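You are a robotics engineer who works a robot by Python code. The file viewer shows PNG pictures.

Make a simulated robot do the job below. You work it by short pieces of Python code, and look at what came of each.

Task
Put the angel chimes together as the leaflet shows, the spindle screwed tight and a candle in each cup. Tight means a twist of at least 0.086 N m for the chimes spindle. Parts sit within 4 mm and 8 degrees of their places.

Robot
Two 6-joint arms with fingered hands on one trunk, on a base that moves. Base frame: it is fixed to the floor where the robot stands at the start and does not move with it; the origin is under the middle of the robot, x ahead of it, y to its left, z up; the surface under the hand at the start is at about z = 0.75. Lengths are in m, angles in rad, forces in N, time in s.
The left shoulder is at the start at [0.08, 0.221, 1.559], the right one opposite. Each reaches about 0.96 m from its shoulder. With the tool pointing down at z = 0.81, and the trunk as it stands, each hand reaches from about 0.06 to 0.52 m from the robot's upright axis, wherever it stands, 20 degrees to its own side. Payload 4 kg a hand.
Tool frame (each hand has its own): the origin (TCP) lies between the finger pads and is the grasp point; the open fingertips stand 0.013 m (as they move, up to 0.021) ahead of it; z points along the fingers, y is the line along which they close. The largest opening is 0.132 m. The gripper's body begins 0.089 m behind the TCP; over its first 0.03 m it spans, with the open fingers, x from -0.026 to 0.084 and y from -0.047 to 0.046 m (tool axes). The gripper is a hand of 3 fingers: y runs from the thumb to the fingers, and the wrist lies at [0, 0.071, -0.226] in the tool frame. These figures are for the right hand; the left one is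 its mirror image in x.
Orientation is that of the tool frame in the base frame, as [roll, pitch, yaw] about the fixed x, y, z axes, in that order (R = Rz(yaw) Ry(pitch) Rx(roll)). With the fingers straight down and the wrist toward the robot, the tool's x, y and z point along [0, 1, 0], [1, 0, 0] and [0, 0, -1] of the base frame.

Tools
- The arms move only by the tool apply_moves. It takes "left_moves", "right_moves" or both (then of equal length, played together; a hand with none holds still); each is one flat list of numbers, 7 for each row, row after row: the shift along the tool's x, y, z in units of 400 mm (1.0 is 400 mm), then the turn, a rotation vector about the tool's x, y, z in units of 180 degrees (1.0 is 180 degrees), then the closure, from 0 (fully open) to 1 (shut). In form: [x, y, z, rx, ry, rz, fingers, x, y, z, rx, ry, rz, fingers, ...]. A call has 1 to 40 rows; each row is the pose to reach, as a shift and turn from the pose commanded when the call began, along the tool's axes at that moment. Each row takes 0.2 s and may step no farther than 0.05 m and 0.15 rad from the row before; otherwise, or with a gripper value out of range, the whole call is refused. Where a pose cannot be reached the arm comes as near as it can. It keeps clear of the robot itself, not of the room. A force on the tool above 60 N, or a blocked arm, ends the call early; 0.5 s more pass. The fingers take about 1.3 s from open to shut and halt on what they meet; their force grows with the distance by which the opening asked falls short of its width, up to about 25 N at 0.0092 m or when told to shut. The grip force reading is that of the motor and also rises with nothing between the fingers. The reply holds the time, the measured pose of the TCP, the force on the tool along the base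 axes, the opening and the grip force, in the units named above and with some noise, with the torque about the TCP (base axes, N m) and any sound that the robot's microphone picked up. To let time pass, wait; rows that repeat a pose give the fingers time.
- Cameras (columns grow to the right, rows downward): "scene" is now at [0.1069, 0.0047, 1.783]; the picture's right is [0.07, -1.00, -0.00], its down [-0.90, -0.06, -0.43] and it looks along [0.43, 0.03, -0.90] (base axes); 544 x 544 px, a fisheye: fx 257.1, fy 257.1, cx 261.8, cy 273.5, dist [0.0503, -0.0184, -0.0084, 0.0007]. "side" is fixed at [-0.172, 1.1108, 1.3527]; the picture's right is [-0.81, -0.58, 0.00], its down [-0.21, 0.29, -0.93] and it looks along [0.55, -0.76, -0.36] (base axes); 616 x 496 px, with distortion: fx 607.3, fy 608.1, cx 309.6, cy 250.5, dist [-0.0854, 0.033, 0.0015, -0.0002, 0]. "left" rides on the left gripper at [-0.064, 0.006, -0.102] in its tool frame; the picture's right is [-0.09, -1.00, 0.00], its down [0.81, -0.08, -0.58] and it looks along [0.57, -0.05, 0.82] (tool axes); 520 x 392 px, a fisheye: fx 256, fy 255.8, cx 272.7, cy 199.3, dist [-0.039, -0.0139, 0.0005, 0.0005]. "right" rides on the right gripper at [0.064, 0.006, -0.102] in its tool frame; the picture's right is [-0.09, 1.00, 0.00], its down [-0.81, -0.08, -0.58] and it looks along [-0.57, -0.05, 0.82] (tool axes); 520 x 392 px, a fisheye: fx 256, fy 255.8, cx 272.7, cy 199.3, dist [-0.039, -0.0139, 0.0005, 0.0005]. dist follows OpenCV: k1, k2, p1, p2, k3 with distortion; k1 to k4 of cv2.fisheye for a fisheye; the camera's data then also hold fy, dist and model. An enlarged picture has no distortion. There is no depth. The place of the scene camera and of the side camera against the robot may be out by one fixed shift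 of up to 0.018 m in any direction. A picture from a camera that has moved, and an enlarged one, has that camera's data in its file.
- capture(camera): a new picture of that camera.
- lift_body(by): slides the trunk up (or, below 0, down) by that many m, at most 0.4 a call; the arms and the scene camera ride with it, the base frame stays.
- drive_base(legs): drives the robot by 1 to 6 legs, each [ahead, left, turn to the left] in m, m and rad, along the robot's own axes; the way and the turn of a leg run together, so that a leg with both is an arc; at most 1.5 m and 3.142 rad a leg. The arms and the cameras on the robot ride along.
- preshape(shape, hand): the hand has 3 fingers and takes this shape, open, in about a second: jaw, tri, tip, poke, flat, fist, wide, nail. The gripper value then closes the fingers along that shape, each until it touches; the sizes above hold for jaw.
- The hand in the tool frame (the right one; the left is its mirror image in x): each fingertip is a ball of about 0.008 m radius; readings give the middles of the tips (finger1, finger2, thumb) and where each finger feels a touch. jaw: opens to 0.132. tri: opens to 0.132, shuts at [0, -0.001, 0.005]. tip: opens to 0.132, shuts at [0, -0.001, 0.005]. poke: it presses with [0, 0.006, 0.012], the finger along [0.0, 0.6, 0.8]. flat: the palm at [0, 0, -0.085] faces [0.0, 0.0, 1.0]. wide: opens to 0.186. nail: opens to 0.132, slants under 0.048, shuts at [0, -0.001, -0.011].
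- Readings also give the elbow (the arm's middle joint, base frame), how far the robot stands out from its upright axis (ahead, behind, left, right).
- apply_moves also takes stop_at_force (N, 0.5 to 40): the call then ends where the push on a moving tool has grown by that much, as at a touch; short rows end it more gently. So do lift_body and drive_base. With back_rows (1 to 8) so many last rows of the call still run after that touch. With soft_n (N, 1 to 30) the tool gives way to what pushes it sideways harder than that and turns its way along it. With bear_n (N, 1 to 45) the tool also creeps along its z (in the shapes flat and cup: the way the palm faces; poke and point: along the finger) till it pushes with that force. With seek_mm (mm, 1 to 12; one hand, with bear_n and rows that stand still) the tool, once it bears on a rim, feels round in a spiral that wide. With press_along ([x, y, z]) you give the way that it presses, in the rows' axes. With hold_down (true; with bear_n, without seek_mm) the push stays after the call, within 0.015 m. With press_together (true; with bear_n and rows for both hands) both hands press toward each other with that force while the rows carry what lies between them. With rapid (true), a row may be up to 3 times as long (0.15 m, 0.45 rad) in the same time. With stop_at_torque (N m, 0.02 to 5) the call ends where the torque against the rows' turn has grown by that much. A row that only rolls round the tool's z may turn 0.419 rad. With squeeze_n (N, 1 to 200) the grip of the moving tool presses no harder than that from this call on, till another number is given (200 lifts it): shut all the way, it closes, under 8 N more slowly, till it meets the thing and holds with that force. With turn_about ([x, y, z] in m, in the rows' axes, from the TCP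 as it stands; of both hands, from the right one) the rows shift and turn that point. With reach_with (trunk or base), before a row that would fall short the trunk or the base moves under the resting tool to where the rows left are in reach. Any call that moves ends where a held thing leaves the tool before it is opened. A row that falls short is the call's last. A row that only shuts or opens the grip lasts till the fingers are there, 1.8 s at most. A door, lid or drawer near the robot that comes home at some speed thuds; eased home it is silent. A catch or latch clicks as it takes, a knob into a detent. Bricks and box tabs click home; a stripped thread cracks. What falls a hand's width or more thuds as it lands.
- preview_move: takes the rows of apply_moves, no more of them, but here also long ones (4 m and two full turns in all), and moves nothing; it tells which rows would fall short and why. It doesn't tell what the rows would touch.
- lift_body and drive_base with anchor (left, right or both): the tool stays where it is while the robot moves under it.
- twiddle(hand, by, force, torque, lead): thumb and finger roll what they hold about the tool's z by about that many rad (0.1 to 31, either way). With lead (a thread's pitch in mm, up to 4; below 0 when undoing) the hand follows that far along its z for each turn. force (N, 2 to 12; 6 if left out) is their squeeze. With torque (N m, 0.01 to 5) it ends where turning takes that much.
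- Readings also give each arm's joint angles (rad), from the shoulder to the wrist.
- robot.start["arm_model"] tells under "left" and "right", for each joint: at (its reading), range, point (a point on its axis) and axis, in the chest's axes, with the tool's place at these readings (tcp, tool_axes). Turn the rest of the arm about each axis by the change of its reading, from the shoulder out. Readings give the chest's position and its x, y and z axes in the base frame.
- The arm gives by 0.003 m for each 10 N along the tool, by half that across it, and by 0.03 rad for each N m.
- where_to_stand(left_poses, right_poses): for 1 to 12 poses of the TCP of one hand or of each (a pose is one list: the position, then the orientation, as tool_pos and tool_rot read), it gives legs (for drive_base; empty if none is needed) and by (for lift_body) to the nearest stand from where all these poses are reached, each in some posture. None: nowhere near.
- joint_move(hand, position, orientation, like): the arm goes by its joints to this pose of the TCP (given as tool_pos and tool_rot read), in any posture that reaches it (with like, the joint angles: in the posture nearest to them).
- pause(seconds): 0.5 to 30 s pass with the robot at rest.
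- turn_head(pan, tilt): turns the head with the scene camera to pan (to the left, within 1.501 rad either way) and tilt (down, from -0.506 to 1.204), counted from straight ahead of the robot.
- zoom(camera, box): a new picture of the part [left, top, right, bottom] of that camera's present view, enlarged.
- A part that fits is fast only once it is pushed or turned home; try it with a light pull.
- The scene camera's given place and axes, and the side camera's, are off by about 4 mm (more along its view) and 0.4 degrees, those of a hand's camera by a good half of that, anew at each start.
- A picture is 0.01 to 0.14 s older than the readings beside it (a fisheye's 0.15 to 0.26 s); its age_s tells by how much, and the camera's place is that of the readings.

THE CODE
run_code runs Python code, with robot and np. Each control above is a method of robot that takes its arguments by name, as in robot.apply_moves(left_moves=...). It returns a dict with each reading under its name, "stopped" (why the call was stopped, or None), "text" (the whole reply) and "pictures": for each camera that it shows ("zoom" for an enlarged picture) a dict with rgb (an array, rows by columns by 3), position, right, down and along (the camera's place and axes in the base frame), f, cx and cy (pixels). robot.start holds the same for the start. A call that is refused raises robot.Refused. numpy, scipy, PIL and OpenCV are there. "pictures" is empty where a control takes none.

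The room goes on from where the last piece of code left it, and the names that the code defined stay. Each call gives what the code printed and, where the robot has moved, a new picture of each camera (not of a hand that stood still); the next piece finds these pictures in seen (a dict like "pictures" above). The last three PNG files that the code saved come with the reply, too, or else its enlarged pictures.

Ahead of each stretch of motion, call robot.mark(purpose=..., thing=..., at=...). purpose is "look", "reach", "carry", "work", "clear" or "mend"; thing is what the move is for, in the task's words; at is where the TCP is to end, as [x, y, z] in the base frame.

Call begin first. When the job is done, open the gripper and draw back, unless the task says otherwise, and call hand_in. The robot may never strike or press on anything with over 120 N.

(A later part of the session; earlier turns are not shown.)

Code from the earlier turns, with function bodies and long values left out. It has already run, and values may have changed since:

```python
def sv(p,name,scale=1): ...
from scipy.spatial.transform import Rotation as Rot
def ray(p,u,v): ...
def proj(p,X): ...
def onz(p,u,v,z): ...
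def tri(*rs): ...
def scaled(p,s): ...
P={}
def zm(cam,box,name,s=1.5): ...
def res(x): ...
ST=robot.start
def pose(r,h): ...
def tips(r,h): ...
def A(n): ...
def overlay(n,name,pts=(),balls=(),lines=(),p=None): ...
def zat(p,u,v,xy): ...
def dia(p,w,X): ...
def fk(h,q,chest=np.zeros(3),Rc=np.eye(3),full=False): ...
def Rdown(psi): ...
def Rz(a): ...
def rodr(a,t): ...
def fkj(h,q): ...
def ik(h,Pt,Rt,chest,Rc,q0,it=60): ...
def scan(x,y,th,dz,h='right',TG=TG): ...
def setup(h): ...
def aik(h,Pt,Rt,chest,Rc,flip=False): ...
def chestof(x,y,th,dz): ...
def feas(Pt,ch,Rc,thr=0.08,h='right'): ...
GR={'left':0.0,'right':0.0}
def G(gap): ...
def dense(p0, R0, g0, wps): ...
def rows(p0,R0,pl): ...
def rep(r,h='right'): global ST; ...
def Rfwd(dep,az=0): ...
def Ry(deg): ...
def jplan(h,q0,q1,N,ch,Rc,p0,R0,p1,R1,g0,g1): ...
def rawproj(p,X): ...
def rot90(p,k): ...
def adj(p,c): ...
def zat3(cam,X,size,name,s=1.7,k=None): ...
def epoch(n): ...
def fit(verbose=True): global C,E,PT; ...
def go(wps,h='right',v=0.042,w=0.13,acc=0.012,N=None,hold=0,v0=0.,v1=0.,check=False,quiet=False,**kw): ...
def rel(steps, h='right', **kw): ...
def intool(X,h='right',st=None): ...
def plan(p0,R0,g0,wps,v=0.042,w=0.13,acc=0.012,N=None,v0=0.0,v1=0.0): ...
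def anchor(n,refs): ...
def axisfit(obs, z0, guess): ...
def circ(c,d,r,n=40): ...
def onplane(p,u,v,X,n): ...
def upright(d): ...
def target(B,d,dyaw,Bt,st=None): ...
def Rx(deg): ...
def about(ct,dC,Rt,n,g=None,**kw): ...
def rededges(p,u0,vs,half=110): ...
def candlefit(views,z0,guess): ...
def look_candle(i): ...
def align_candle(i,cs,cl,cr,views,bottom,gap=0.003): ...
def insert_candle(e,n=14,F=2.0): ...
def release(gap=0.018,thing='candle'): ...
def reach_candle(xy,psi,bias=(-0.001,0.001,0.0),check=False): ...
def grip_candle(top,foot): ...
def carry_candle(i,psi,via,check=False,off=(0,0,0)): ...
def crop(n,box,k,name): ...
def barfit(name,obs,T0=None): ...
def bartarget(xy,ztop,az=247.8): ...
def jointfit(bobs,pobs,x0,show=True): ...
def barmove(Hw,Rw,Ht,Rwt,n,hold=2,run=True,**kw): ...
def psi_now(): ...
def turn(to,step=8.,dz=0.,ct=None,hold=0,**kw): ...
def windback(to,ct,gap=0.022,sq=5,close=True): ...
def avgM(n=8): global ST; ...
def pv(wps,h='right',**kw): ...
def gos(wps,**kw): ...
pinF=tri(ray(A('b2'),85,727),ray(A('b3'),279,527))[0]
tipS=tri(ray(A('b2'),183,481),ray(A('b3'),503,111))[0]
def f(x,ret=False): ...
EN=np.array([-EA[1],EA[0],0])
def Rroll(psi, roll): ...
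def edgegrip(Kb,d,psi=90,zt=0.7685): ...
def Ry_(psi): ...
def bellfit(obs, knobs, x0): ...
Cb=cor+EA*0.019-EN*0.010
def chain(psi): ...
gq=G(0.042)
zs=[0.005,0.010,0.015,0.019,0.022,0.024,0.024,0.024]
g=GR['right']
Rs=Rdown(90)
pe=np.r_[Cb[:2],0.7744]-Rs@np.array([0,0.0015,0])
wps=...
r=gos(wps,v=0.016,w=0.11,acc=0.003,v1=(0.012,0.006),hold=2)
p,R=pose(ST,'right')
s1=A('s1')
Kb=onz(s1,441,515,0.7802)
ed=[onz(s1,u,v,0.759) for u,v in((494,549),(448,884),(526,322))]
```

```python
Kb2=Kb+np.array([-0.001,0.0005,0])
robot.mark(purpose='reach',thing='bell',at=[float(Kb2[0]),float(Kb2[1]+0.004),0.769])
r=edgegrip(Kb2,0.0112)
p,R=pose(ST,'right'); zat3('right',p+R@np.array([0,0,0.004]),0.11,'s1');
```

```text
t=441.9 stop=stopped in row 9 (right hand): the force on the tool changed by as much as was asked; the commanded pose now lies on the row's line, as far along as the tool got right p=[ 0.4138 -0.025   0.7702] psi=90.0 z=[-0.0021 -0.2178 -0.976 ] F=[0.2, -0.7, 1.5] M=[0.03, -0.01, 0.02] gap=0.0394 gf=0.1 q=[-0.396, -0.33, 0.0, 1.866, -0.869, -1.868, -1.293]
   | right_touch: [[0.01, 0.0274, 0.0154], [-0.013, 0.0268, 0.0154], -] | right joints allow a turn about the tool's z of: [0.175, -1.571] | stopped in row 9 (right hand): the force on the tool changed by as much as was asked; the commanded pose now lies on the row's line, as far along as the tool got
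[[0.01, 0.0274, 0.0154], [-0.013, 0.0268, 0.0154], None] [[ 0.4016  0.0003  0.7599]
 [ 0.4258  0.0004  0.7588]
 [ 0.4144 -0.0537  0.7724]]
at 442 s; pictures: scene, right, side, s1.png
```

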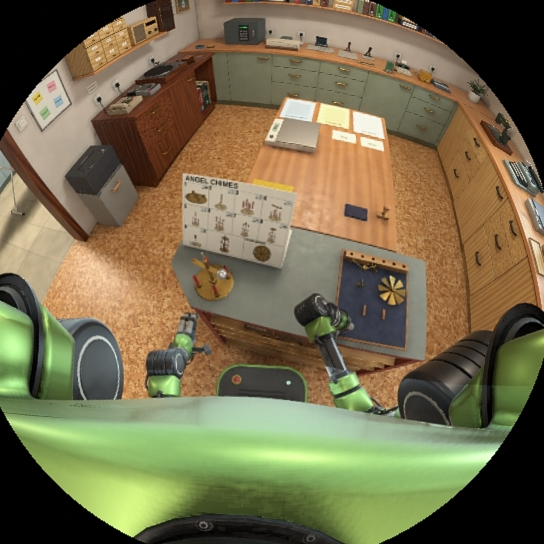

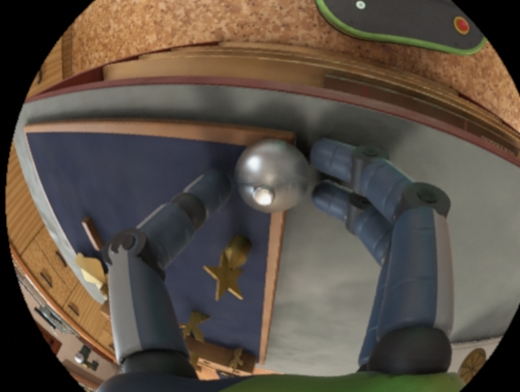

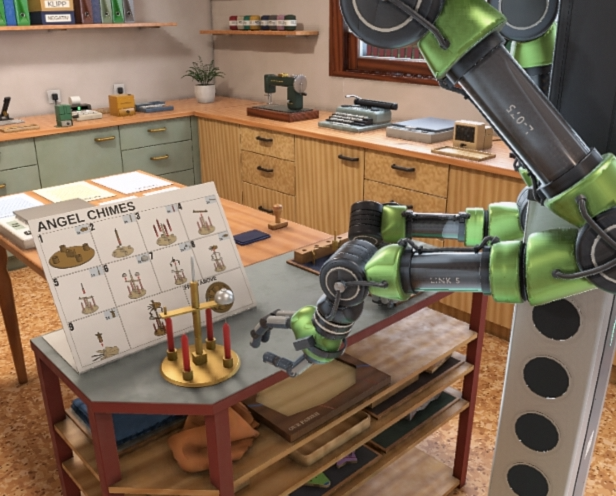

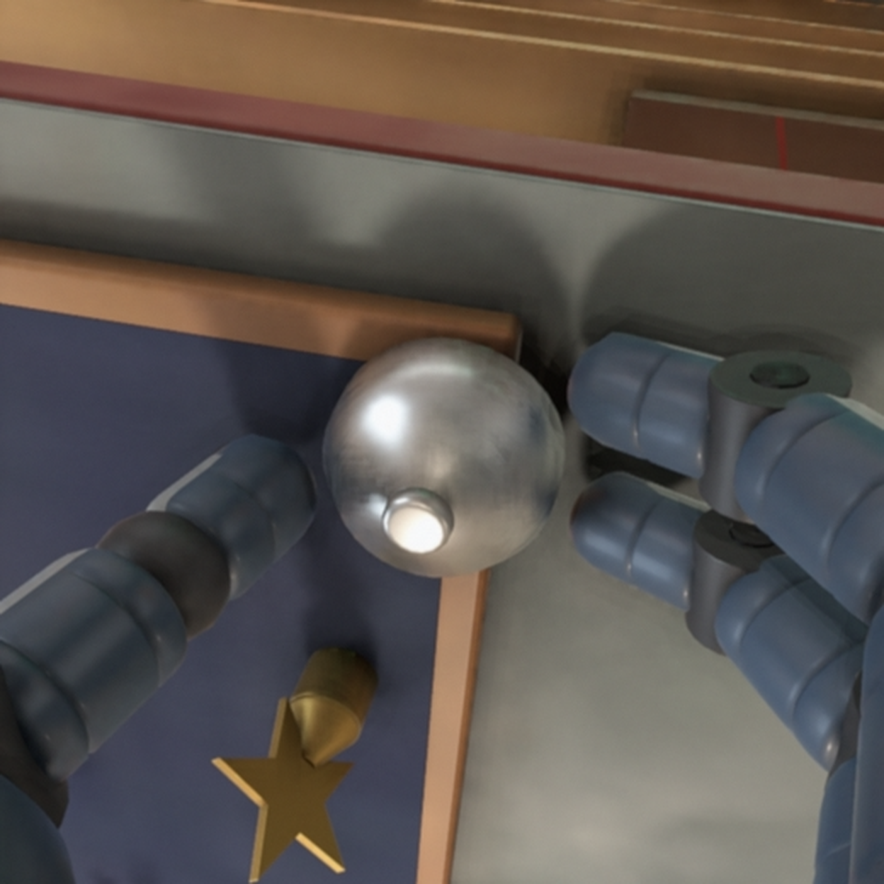

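```python
s1=A('s1'); K2=onz(s1,416,524,0.7802); print(K2,intool(np.r_[K2[:2],0.759]),[round(float((onz(s1,u,v,0.759)-K2)@EN),4) for u,v in((487,572),(452,884),(521,325))])
r=rel([(0,0,0,0,G(0.018))],squeeze_n=10)
print(r.get('right_touch'),r['right_fingertips'],tips(r,'right'))
tt=r.get('right_touch'); p0,R0=pose(ST,'right'); zat3('right',p0+R0@np.array([0,0,0.004]),0.11,'s0')
if tt and all(t is not None for t in tt) and r['right_finger_gap']>0.028:
    robot.mark(purpose='carry',thing='bell',at=[float(pinF[0]),float(pinF[1]),0.886])
    r=go([(p0+[0.001,0.002,0.016],R0,GR['right'])],v=0.008,acc=0.004,hold=2)
    print(r.get('right_touch'),r['right_fingertips'])
    p,R=pose(ST,'right'); zat3('right',p+R@np.array([0,0,0.004]),0.11,'s1');
```

```text
[ 0.4144 -0.0268  0.7802] [-0.0006  0.0007  0.0113] [0.0087, 0.0099, 0.0091]
t=442.9 stop=None right p=[ 0.4137 -0.0251  0.7699] psi=90.0 z=[-0.0021 -0.2198 -0.9755] F=[-0.5, 0.1, 0.7] M=[0.02, -0.03, 0.0] gap=0.0293 gf=10.2 q=[-0.396, -0.33, 0.0, 1.866, -0.869, -1.869, -1.293]
   | left_mean force: [0.16, -0.18, -0.14] | right_mean force: [0.15, 0.07, 1.02] | right_touch: [[0.0096, 0.0172, 0.0072], [-0.0082, 0.0178, 0.0067], [0.0001, -0.0146, 0.0063]] | right joints allow a turn about the tool's z of: [0.175, -1.571]
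[[0.0096, 0.0172, 0.0072], [-0.0082, 0.0178, 0.0067], [0.0001, -0.0146, 0.0063]] [[0.0123, 0.0239, 0.0052], [-0.0122, 0.0232, 0.0044], [-0.0002, -0.0218, 0.0046]] [[ 0.4014 -0.0029  0.7596]
 [ 0.4259 -0.0034  0.7605]
 [ 0.4139 -0.0474  0.7702]]
t=444.3 stop=None right p=[ 0.4147 -0.0239  0.7859] psi=90.0 z=[-0.0021 -0.2198 -0.9755] F=[-0.4, 0.5, 0.3] M=[0.02, 0.0, 0.01] gap=0.0294 gf=10.1 q=[-0.401, -0.332, 0.0, 1.913, -0.88, -1.902, -1.326]
   | left_mean force: [0.08, -0.39, 0.16] | right_mean force: [-0.27, -0.01, -0.64] | right_touch: [[0.0088, 0.0182, 0.0075], [-0.0089, 0.018, 0.0067], [-0.0007, -0.0146, 0.0059]] | right joints allow a turn about the tool's z of: [0.175, -1.571]
[[0.0088, 0.0182, 0.0075], [-0.0089, 0.018, 0.0067], [-0.0007, -0.0146, 0.0059]] [[0.0123, 0.0239, 0.0052], [-0.0122, 0.0232, 0.0044], [-0.0002, -0.0218, 0.0046]]
at 444 s; pictures: scene, right, side, s0.png, s1.png
```

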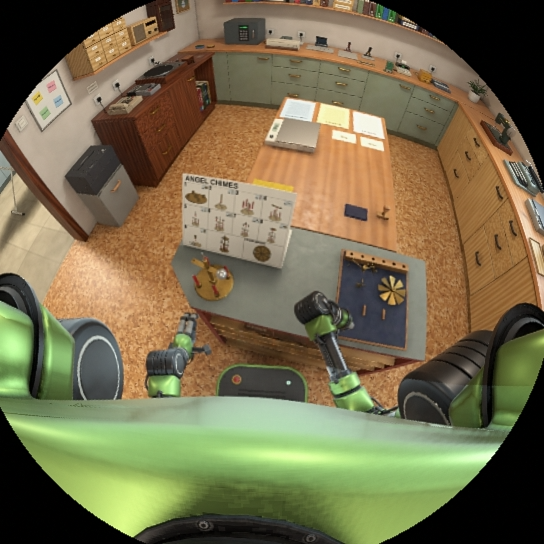

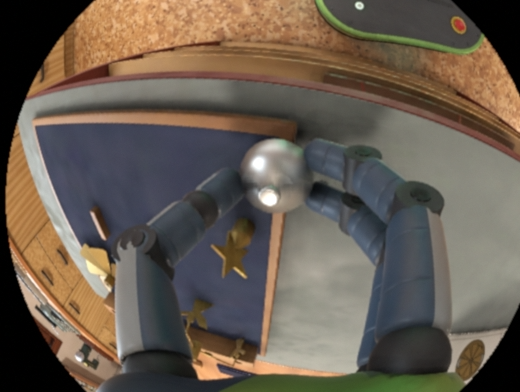

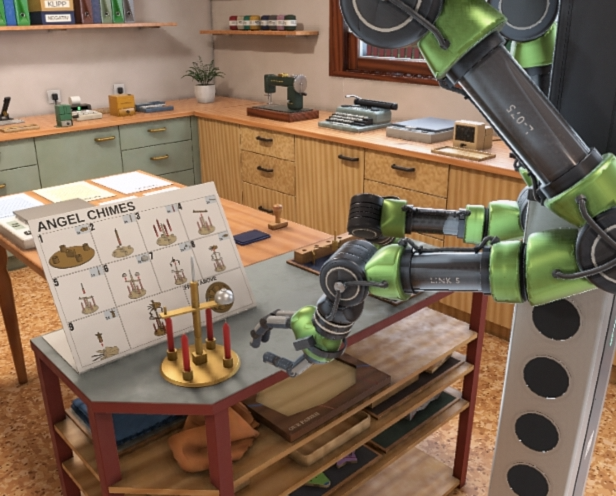

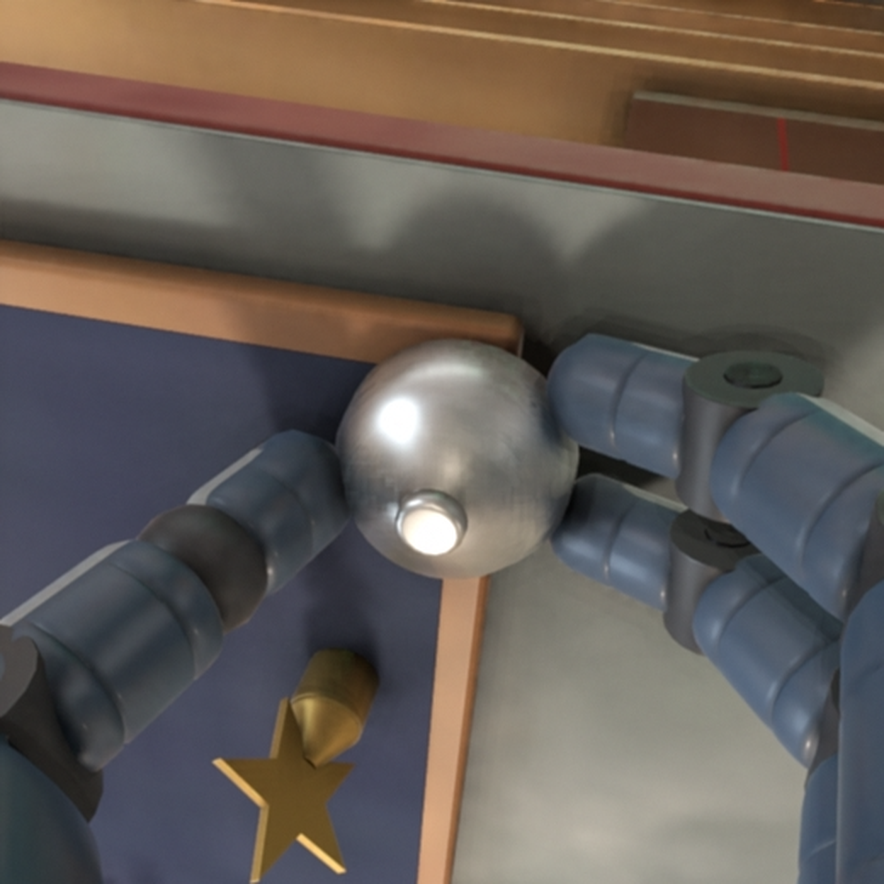

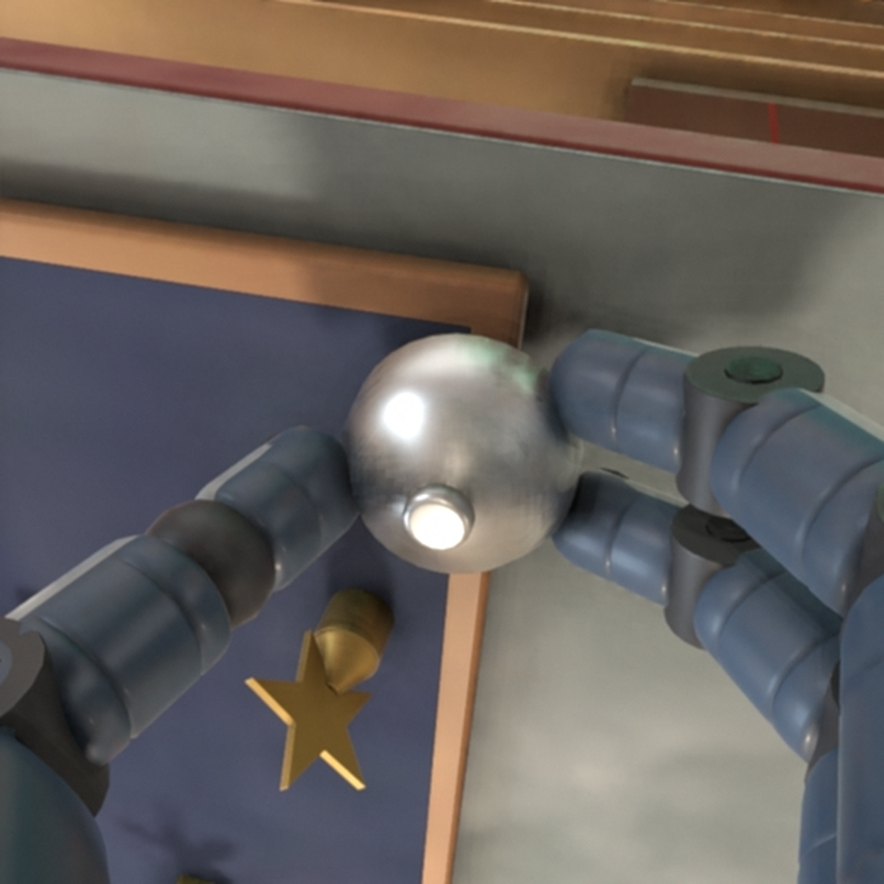

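```python
p0,R0=pose(ST,'right'); g=GR['right']
s0=A('s0'); K3=onz(s0,432,526,0.7802); bell_t=intool(np.r_[K3[:2],0.7585],st=P['s0']['st']); print(bell_t)
def Ry_(psi): return Rz(np.radians(psi-90.0))@R0
ch=np.array(ST['chest position']); Rc=np.array(ST['chest axes']).T
for psi in (125,130,135,140,145,150,155):
    Rt=Ry_(psi); ps=np.r_[pinF[:2],0.8735]-Rt@bell_t
    print(psi,np.round(Rt.T@(tipS-ps)*1000),[round(float(aik('right',ps+[0,0,dz],Rt,ch,Rc)[1]),2) for dz in (0,0.03,0.06)], round(float(aik('right',np.array([0.50,0.42,0.94]),Rt,ch,Rc)[1]),2))
zat3('side',p0+R0@np.array([0.03,0,-0.07]),0.25,'e1'); zat3('scene',p0+R0@np.array([0.03,0,-0.07]),0.25,'e2');
```

```text
[-0.0006  0.0031  0.011 ]
125 [ 48. -48. -80.] [-0.33, -0.21, -0.1] -0.1
130 [ 51. -44. -81.] [-0.24, -0.12, 0.06] -0.05
135 [ 53. -39. -82.] [-0.15, 0.03, 0.2] 0.0
140 [ 54. -35. -83.] [-0.03, 0.18, 0.28] 0.06
145 [ 55. -30. -84.] [0.14, 0.29, 0.32] 0.11
150 [ 56. -25. -85.] [0.26, 0.38, 0.37] 0.17
155 [ 57. -21. -86.] [0.35, 0.46, 0.42] 0.23
at 444 s; pictures: e1.png, e2.png
```

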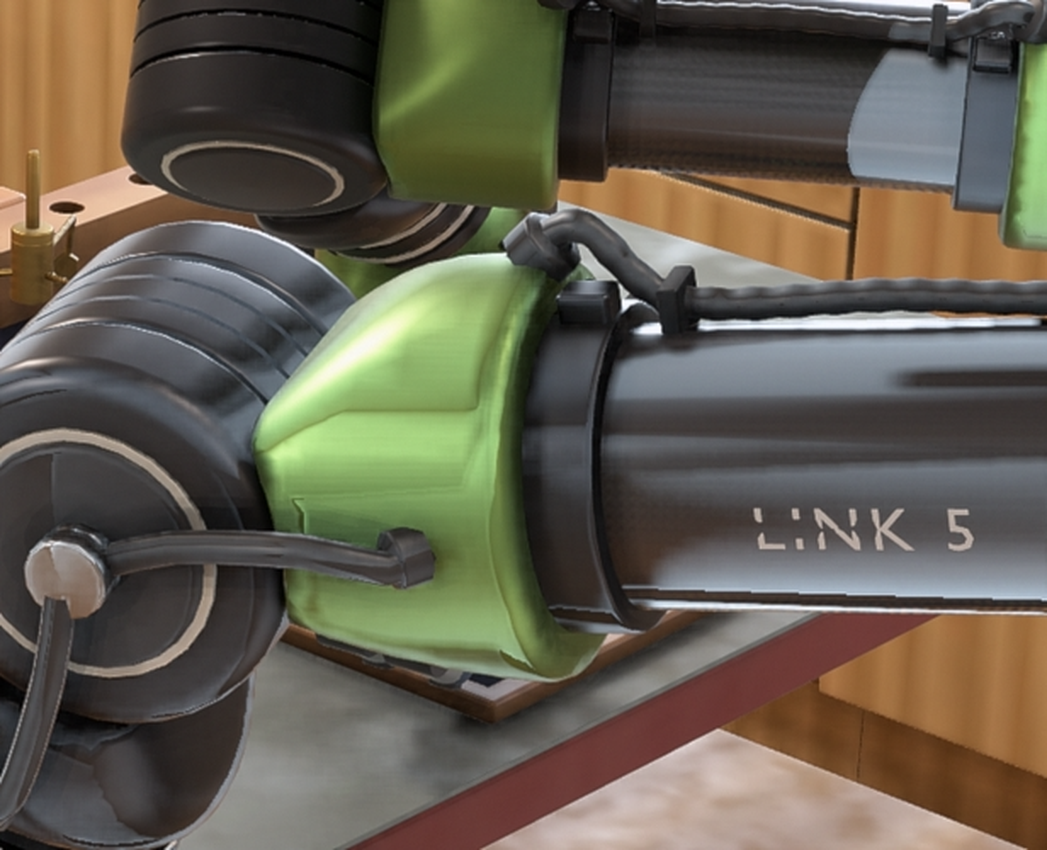

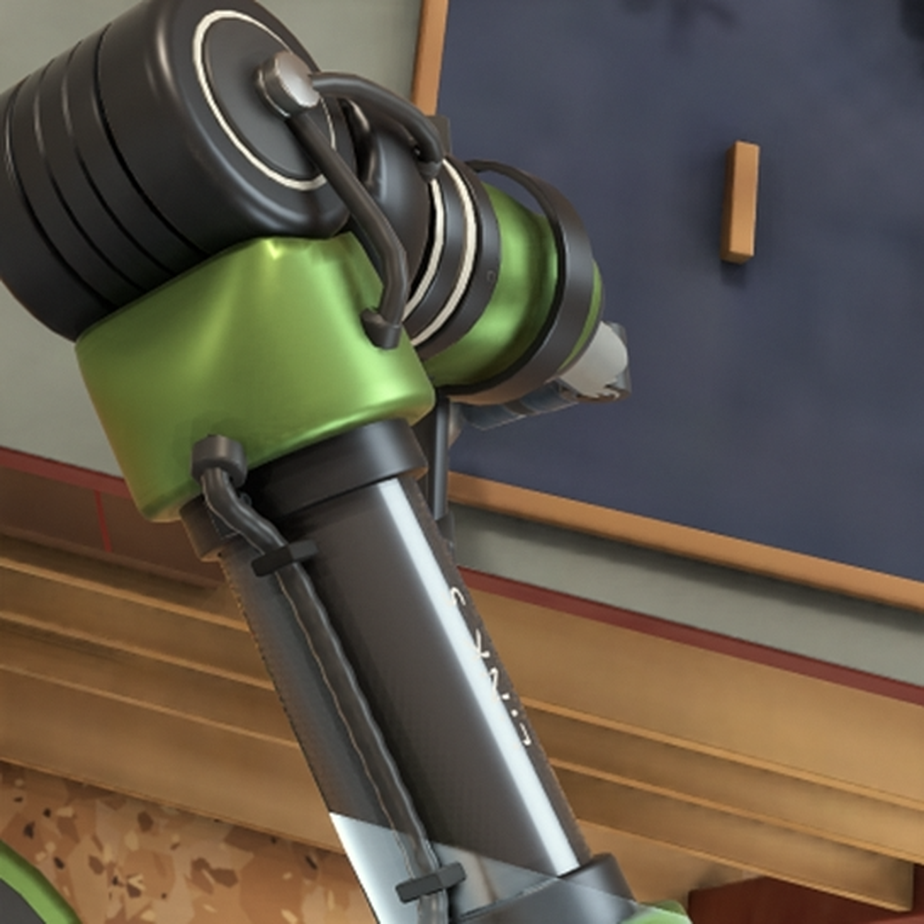

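```python
pinF=(np.array([0.5951,0.4766,0.8894])+pinF)/2; print(pinF)
Rt=Ry_(148); pt=pinF+[0,0,0.008]-Rt@bell_t
wps=[(np.array([0.45,0.04,0.815]),Ry_(110),g,0.04),(np.array([0.495,0.27,0.92]),Ry_(146),g,0.06),(np.array([0.50,0.44,0.945]),Ry_(150),g,0.04),(np.array([0.56,0.492,0.94]),Rt,g,0.02),(pt+[-0.003,0.002,0.016],Rt,g,0.01),(pt,Rt,g)]
pl=plan(p0,R0,g,wps,v=0.032,acc=0.006,v1=(0.02,0.008))
print(len(pl),[int(1000*np.linalg.norm((p-tipS)[:2])) for p,R,_ in pl[-18:]])
r=gos(wps,v=0.032,acc=0.006,v1=(0.02,0.008),hold=2); print(r.get('right_touch'))
X=pinF+[0,0,0.008]
zat3('right',X,0.11,'s1'); zat3('left',X,0.09,'c2'); zat3('side',X,0.10,'c3');
```

```text
[0.5962 0.4759 0.8887]
27 [269, 241, 213, 185, 157, 131, 107, 87, 75, 67, 62, 64, 64, 59, 57, 57, 56, 56]
every row is in reach
t=451.1 stop=None right p=[0.599  0.4757 0.9061] psi=148.1 z=[ 0.1823 -0.1193 -0.976 ] F=[0.8, -0.2, -0.2] M=[0.02, 0.0, -0.03] gap=0.0286 gf=9.9 q=[-1.035, 0.771, 0.0, 0.799, -0.916, -1.593, -1.557]
   | left_mean force: [-0.12, 0.15, -0.14] | right_mean force: [0.0, -0.12, 0.03] | right_touch: [[0.009, 0.0179, 0.0074], [-0.0092, 0.0165, 0.0071], [-0.0004, -0.0161, 0.006]] | right joints allow a turn about the tool's z of: [0.349, -1.222]
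[[0.009, 0.0179, 0.0074], [-0.0092, 0.0165, 0.0071], [-0.0004, -0.0161, 0.006]]
at 451 s; pictures: scene, right, side, s1.png, c2.png, c3.png
```

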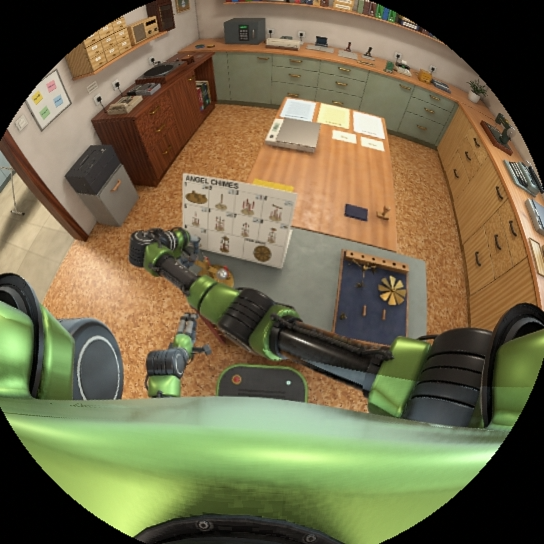

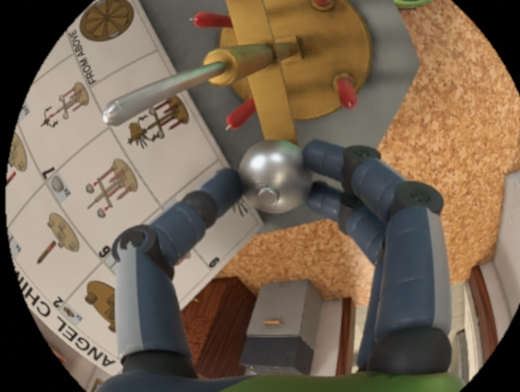

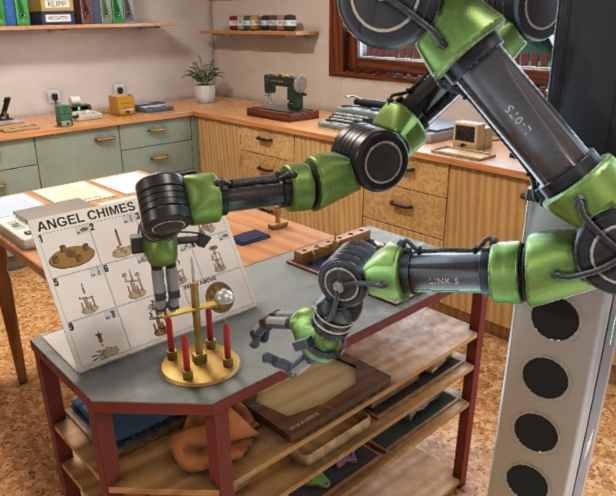

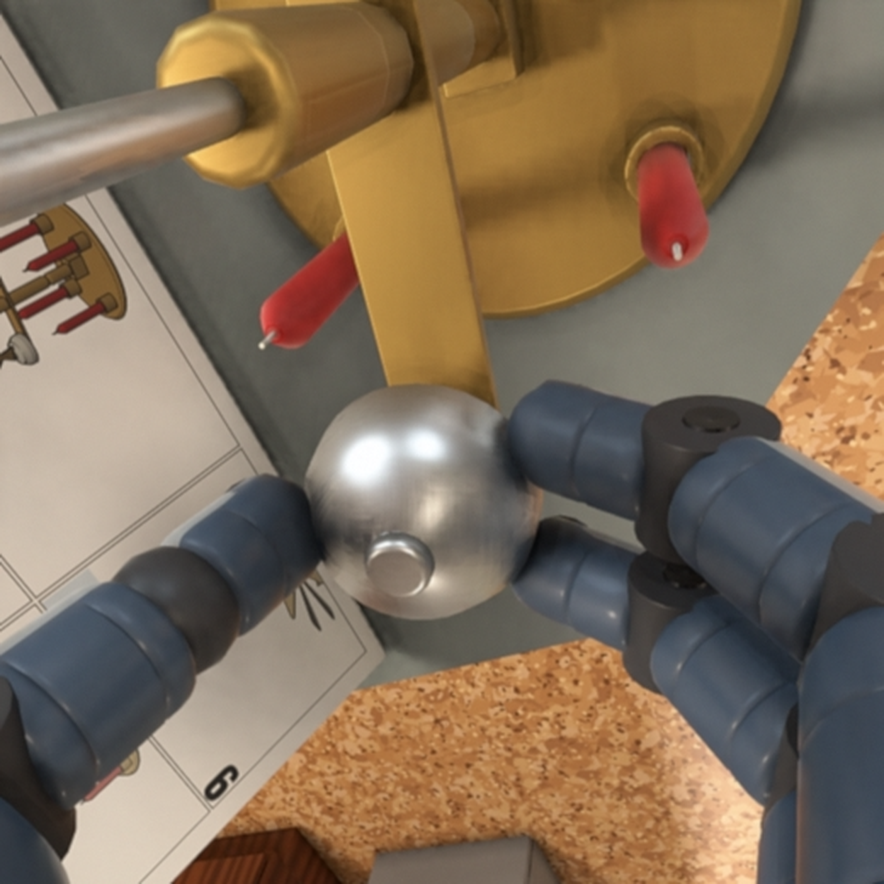

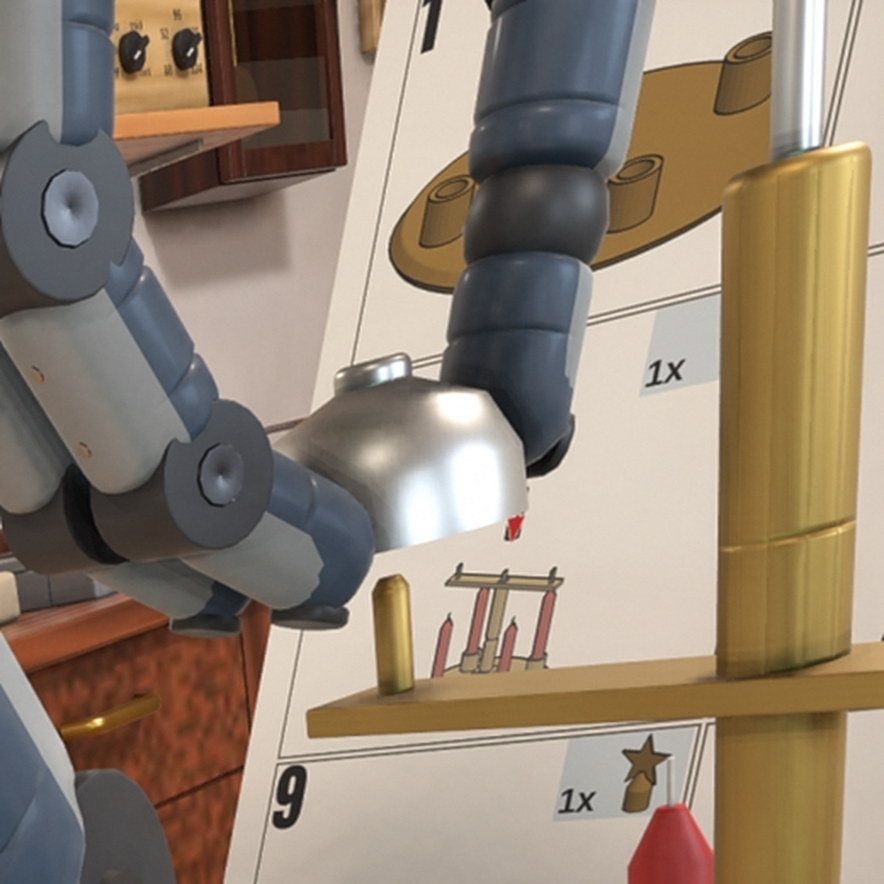

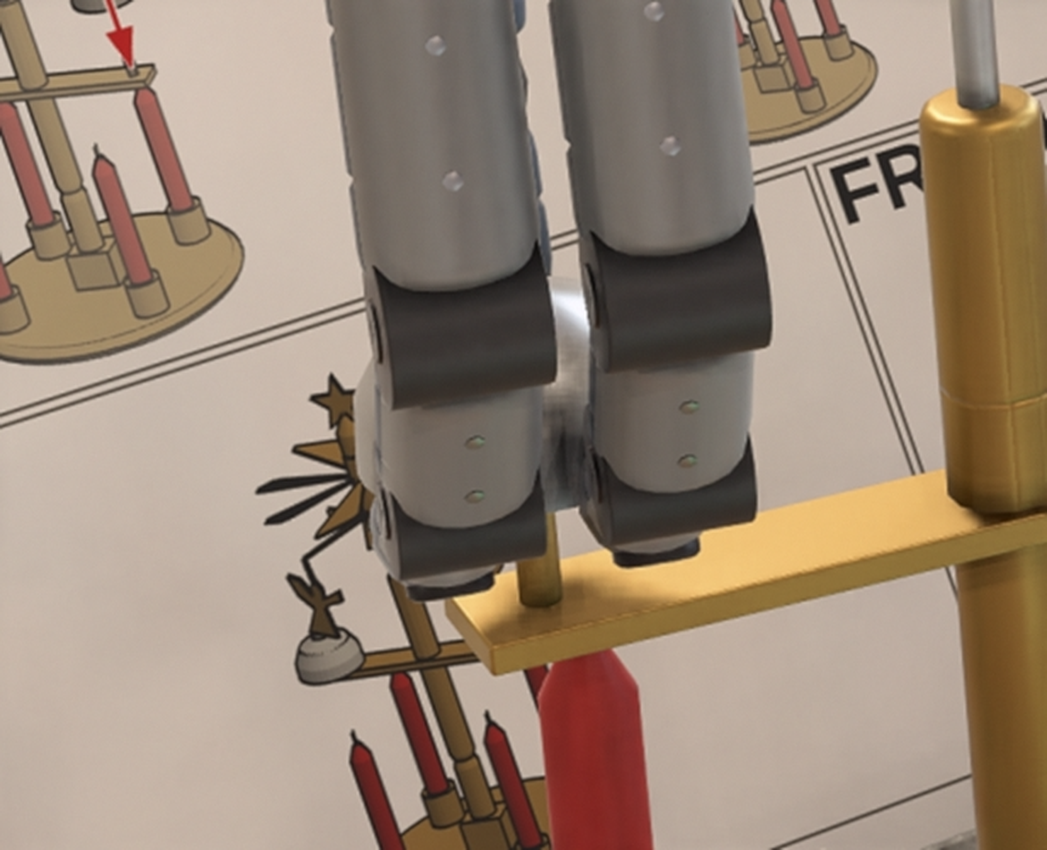

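```python
PF=tri(ray(A('c2'),396,689),ray(A('c3'),542,597)); print(PF); PF=PF[0]
c2=anchor('c2',[(PF,396,689)]); c3=anchor('c3',[(PF,542,597)])
def bellfit2(obs,knobs,x0):
    return bellfit(obs,knobs,x0)
Bc,dB=bellfit([(c2,[(524,450),(527,500),(489,393),(301,421),(273,449),(450,537),(380,552)]),(c3,[(354,410),(358,455),(565,510)])],[(c2,372,360)],PF+[0,0,0.019])
print(Bc,dB,(Bc-PF)*1000)
L=[circ(Bc+dB*z,dB,r) for r,z in ((0.01792,0),(0.01748,0.00734),(0.01375,0.01417),(0.0045,0.0211))]
overlay('c2','o1',pts=[PF,PF+[0,0,0.014],Bc],lines=L,p=c2); overlay('c3','o2',pts=[PF,PF+[0,0,0.014],Bc],lines=L,p=c3)
print(intool(Bc), pose(ST,'right')[1].T@dB)
```

```text
(array([0.5965, 0.4754, 0.8744]), [np.float64(0.0), np.float64(0.0)])
c2 anchor mm 0.04
c3 anchor mm 0.04
res [ 0.33 -0.07 -0.11  0.36 -0.26  0.26 -0.35  0.29 -0.17  0.32  0.11 -0.04 -0.18  0.01]
[0.5979 0.4758 0.8944] [-0.0608  0.0037  0.9981] [ 1.3732  0.3626 19.9359]
[0.0005 0.0035 0.0112] [ 0.034  -0.1651 -0.9857]
at 451 s; pictures: o1.png, o2.png
```

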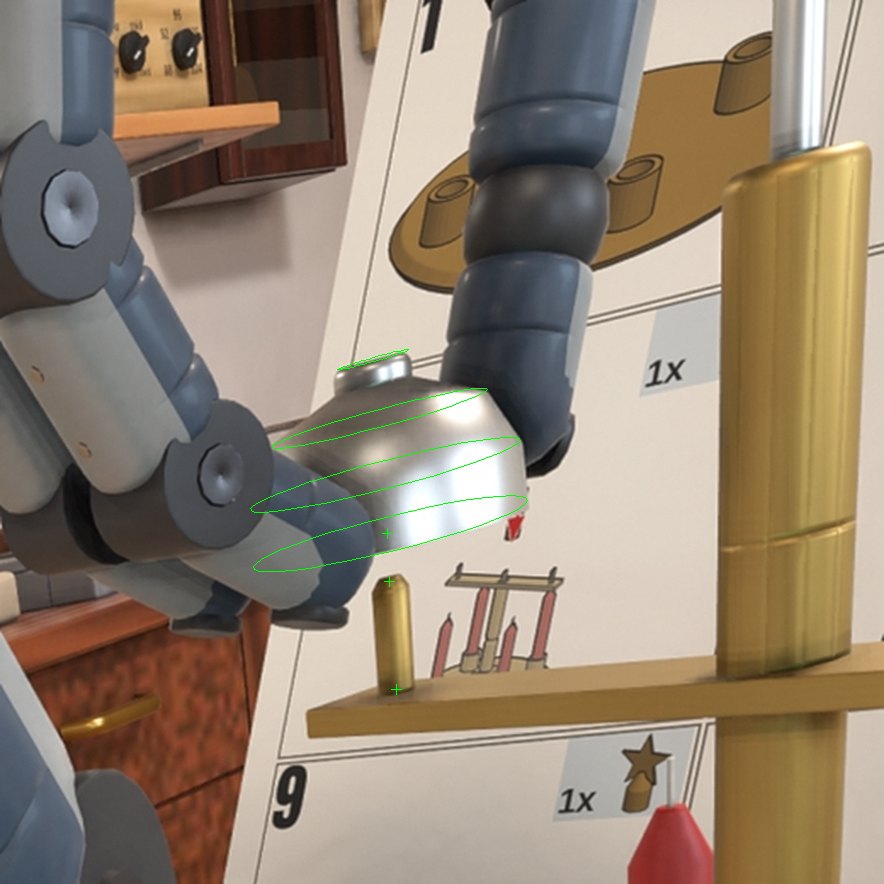

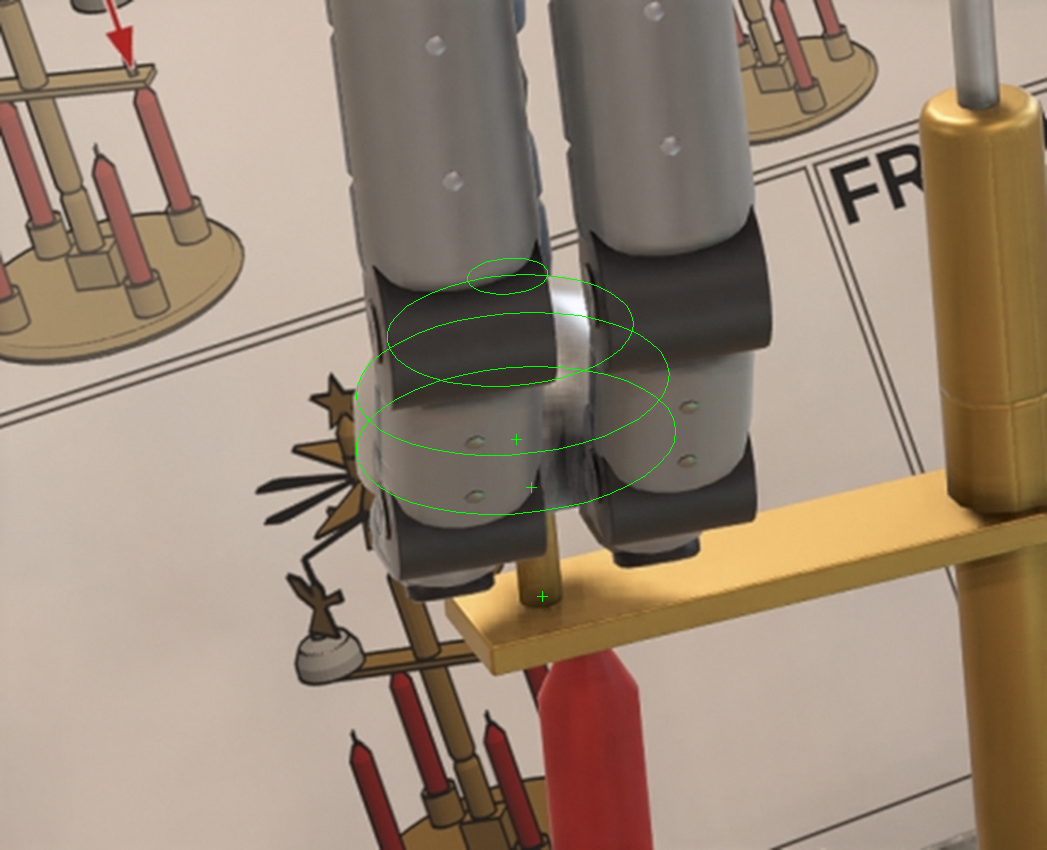

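```python
def corr(B,d,shift,frac=0.8,n=3,hold=2,**kw):
    # turn the held part's axis d upright by frac about its point B, and shift it
    p0,R0=pose(ST,'right'); rv=Rot.from_matrix(upright(d)).as_rotvec()*frac; pl=[]
    for t in np.arange(1,n+1)/n:
        M=Rot.from_rotvec(rv*t).as_matrix(); pl.append((B+np.array(shift)*t+M@(p0-B),M@R0,GR['right']))
    pl+=[pl[-1]]*hold
    r=robot.apply_moves(right_moves=rows(p0,R0,pl),**kw); rep(r); return r
r=corr(Bc,dB,[-0.0011,-0.0003,-0.003],frac=0.7,stop_at_force=2)
zat3('left',X,0.09,'c2'); zat3('side',X,0.10,'c3');
```

```text
t=452.2 stop=None right p=[0.5978 0.4721 0.903 ] psi=147.9 z=[ 0.1447 -0.1255 -0.9815] F=[0.4, 0.3, 0.7] M=[-0.01, 0.04, -0.02] gap=0.0286 gf=9.9 q=[-1.026, 0.789, 0.0, 0.766, -0.888, -1.597, -1.564]
   | left_mean force: [-0.08, 0.46, 0.03] | right_mean force: [0.57, -0.25, -0.41] | right_touch: [[0.0081, 0.0181, 0.0067], [-0.0095, 0.0169, 0.0069], [-0.0001, -0.0156, 0.0058]] | right joints allow a turn about the tool's z of: [0.349, -1.222]
at 452 s; pictures: scene, right, side, c2.png, c3.png
```

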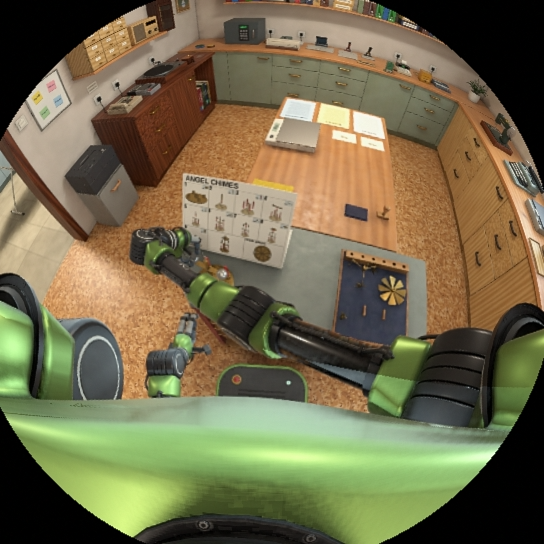

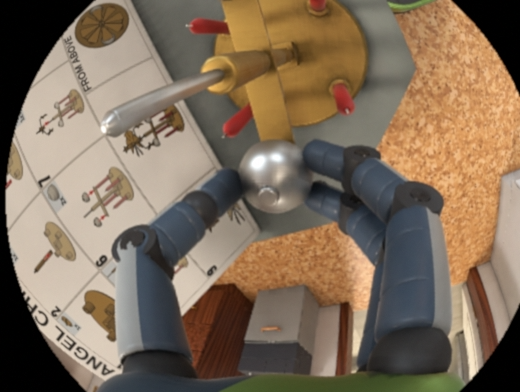

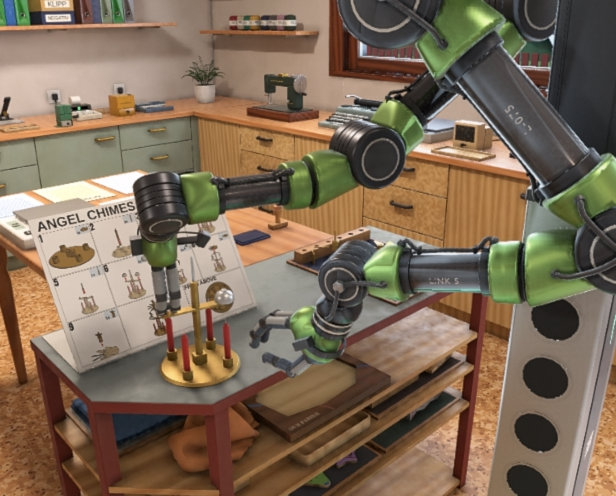

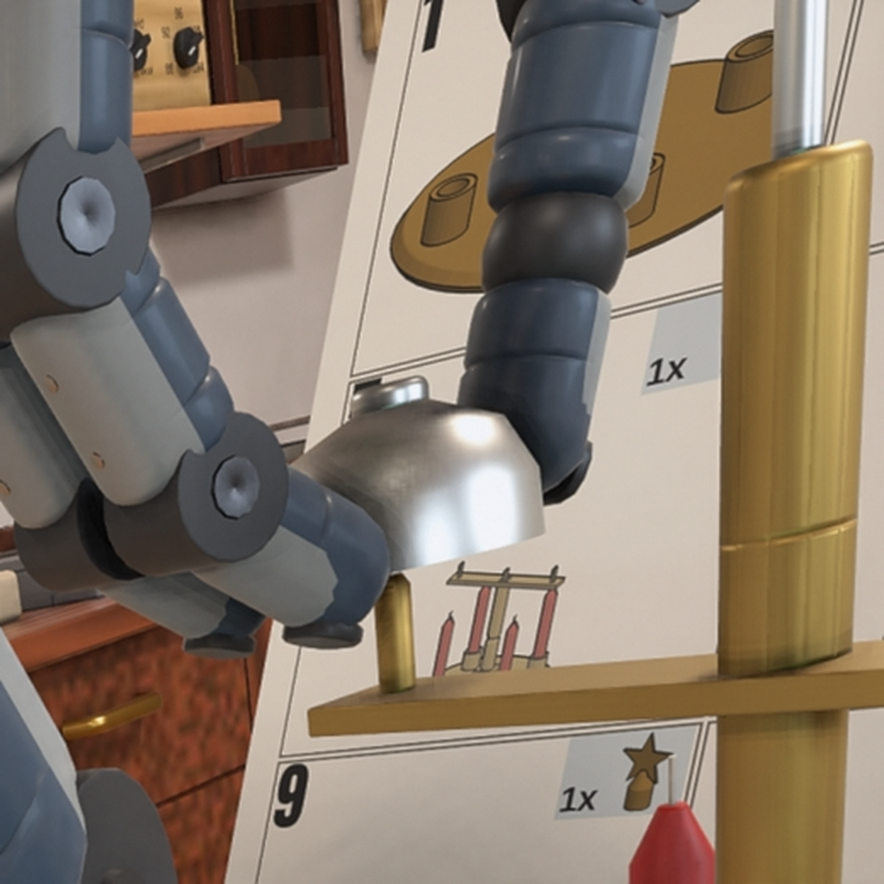

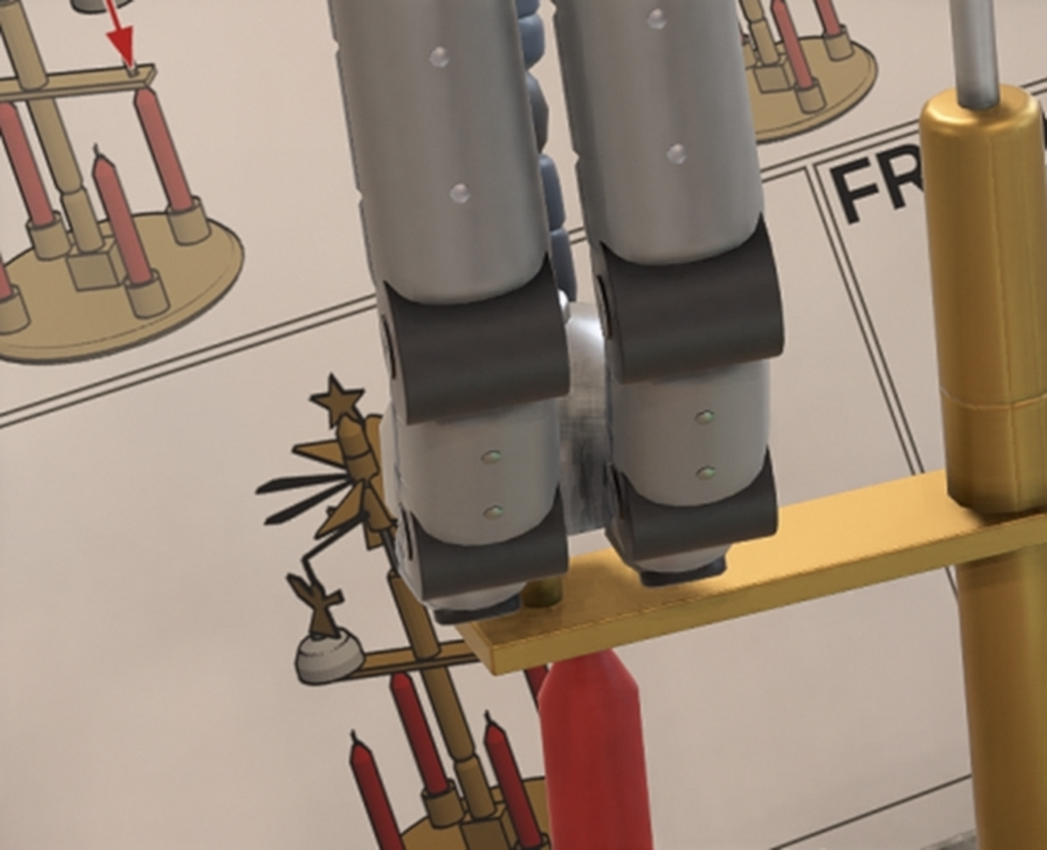

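```python
c2=anchor('c2',[(PF,398,688)]); c3=anchor('c3',[(PF,542,597)])
Bc,dB=bellfit([(c2,[(540,470),(544,525),(505,418),(318,444),(290,468),(467,555),(395,571)]),(c3,[(381,440),(385,470),(585,530)])],[(c2,390,384)],PF+[0,0,0.017])
print(Bc,dB,(Bc-PF)*1000, intool(Bc))
```

```text
c2 anchor mm 0.14
c3 anchor mm 0.04
res [ 0.33  0.06 -0.2   0.32 -0.02  0.09 -0.24  0.24 -0.1   0.38 -0.09 -0.04 -0.03  0.04]
[0.5961 0.4736 0.891 ] [-0.0115  0.0134  0.9998] [-0.423  -1.8052 16.6035] [-0.0007  0.0044  0.0113]
at 452 s; pictures: none, as the robot has not moved
```

```python
g=GR['right']
r=rel([(0.0001,0.0007,-0.001,0,g),(0.0002,0.0013,-0.002,0,g)]+[(0.0002,0.0013,-0.002,0,g)]*2,stop_at_force=2)
zat3('left',X,0.09,'c2'); zat3('side',X,0.10,'c3');
```

```text
t=453.2 stop=None right p=[0.5988 0.4762 0.9009] psi=147.9 z=[ 0.1447 -0.1255 -0.9815] F=[-0.1, 0.1, -1.0] M=[0.01, -0.03, -0.01] gap=0.0286 gf=9.9 q=[-1.026, 0.799, 0.0, 0.744, -0.888, -1.59, -1.555]
   | left_mean force: [-0.14, -0.26, -0.43] | right_mean force: [0.03, 0.04, -0.24] | right_touch: [[0.0092, 0.0176, 0.0069], [-0.0088, 0.0171, 0.0063], [0.0, -0.0155, 0.0053]] | right joints allow a turn about the tool's z of: [0.349, -1.222]
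at 453 s; pictures: scene, side, c2.png, c3.png
```

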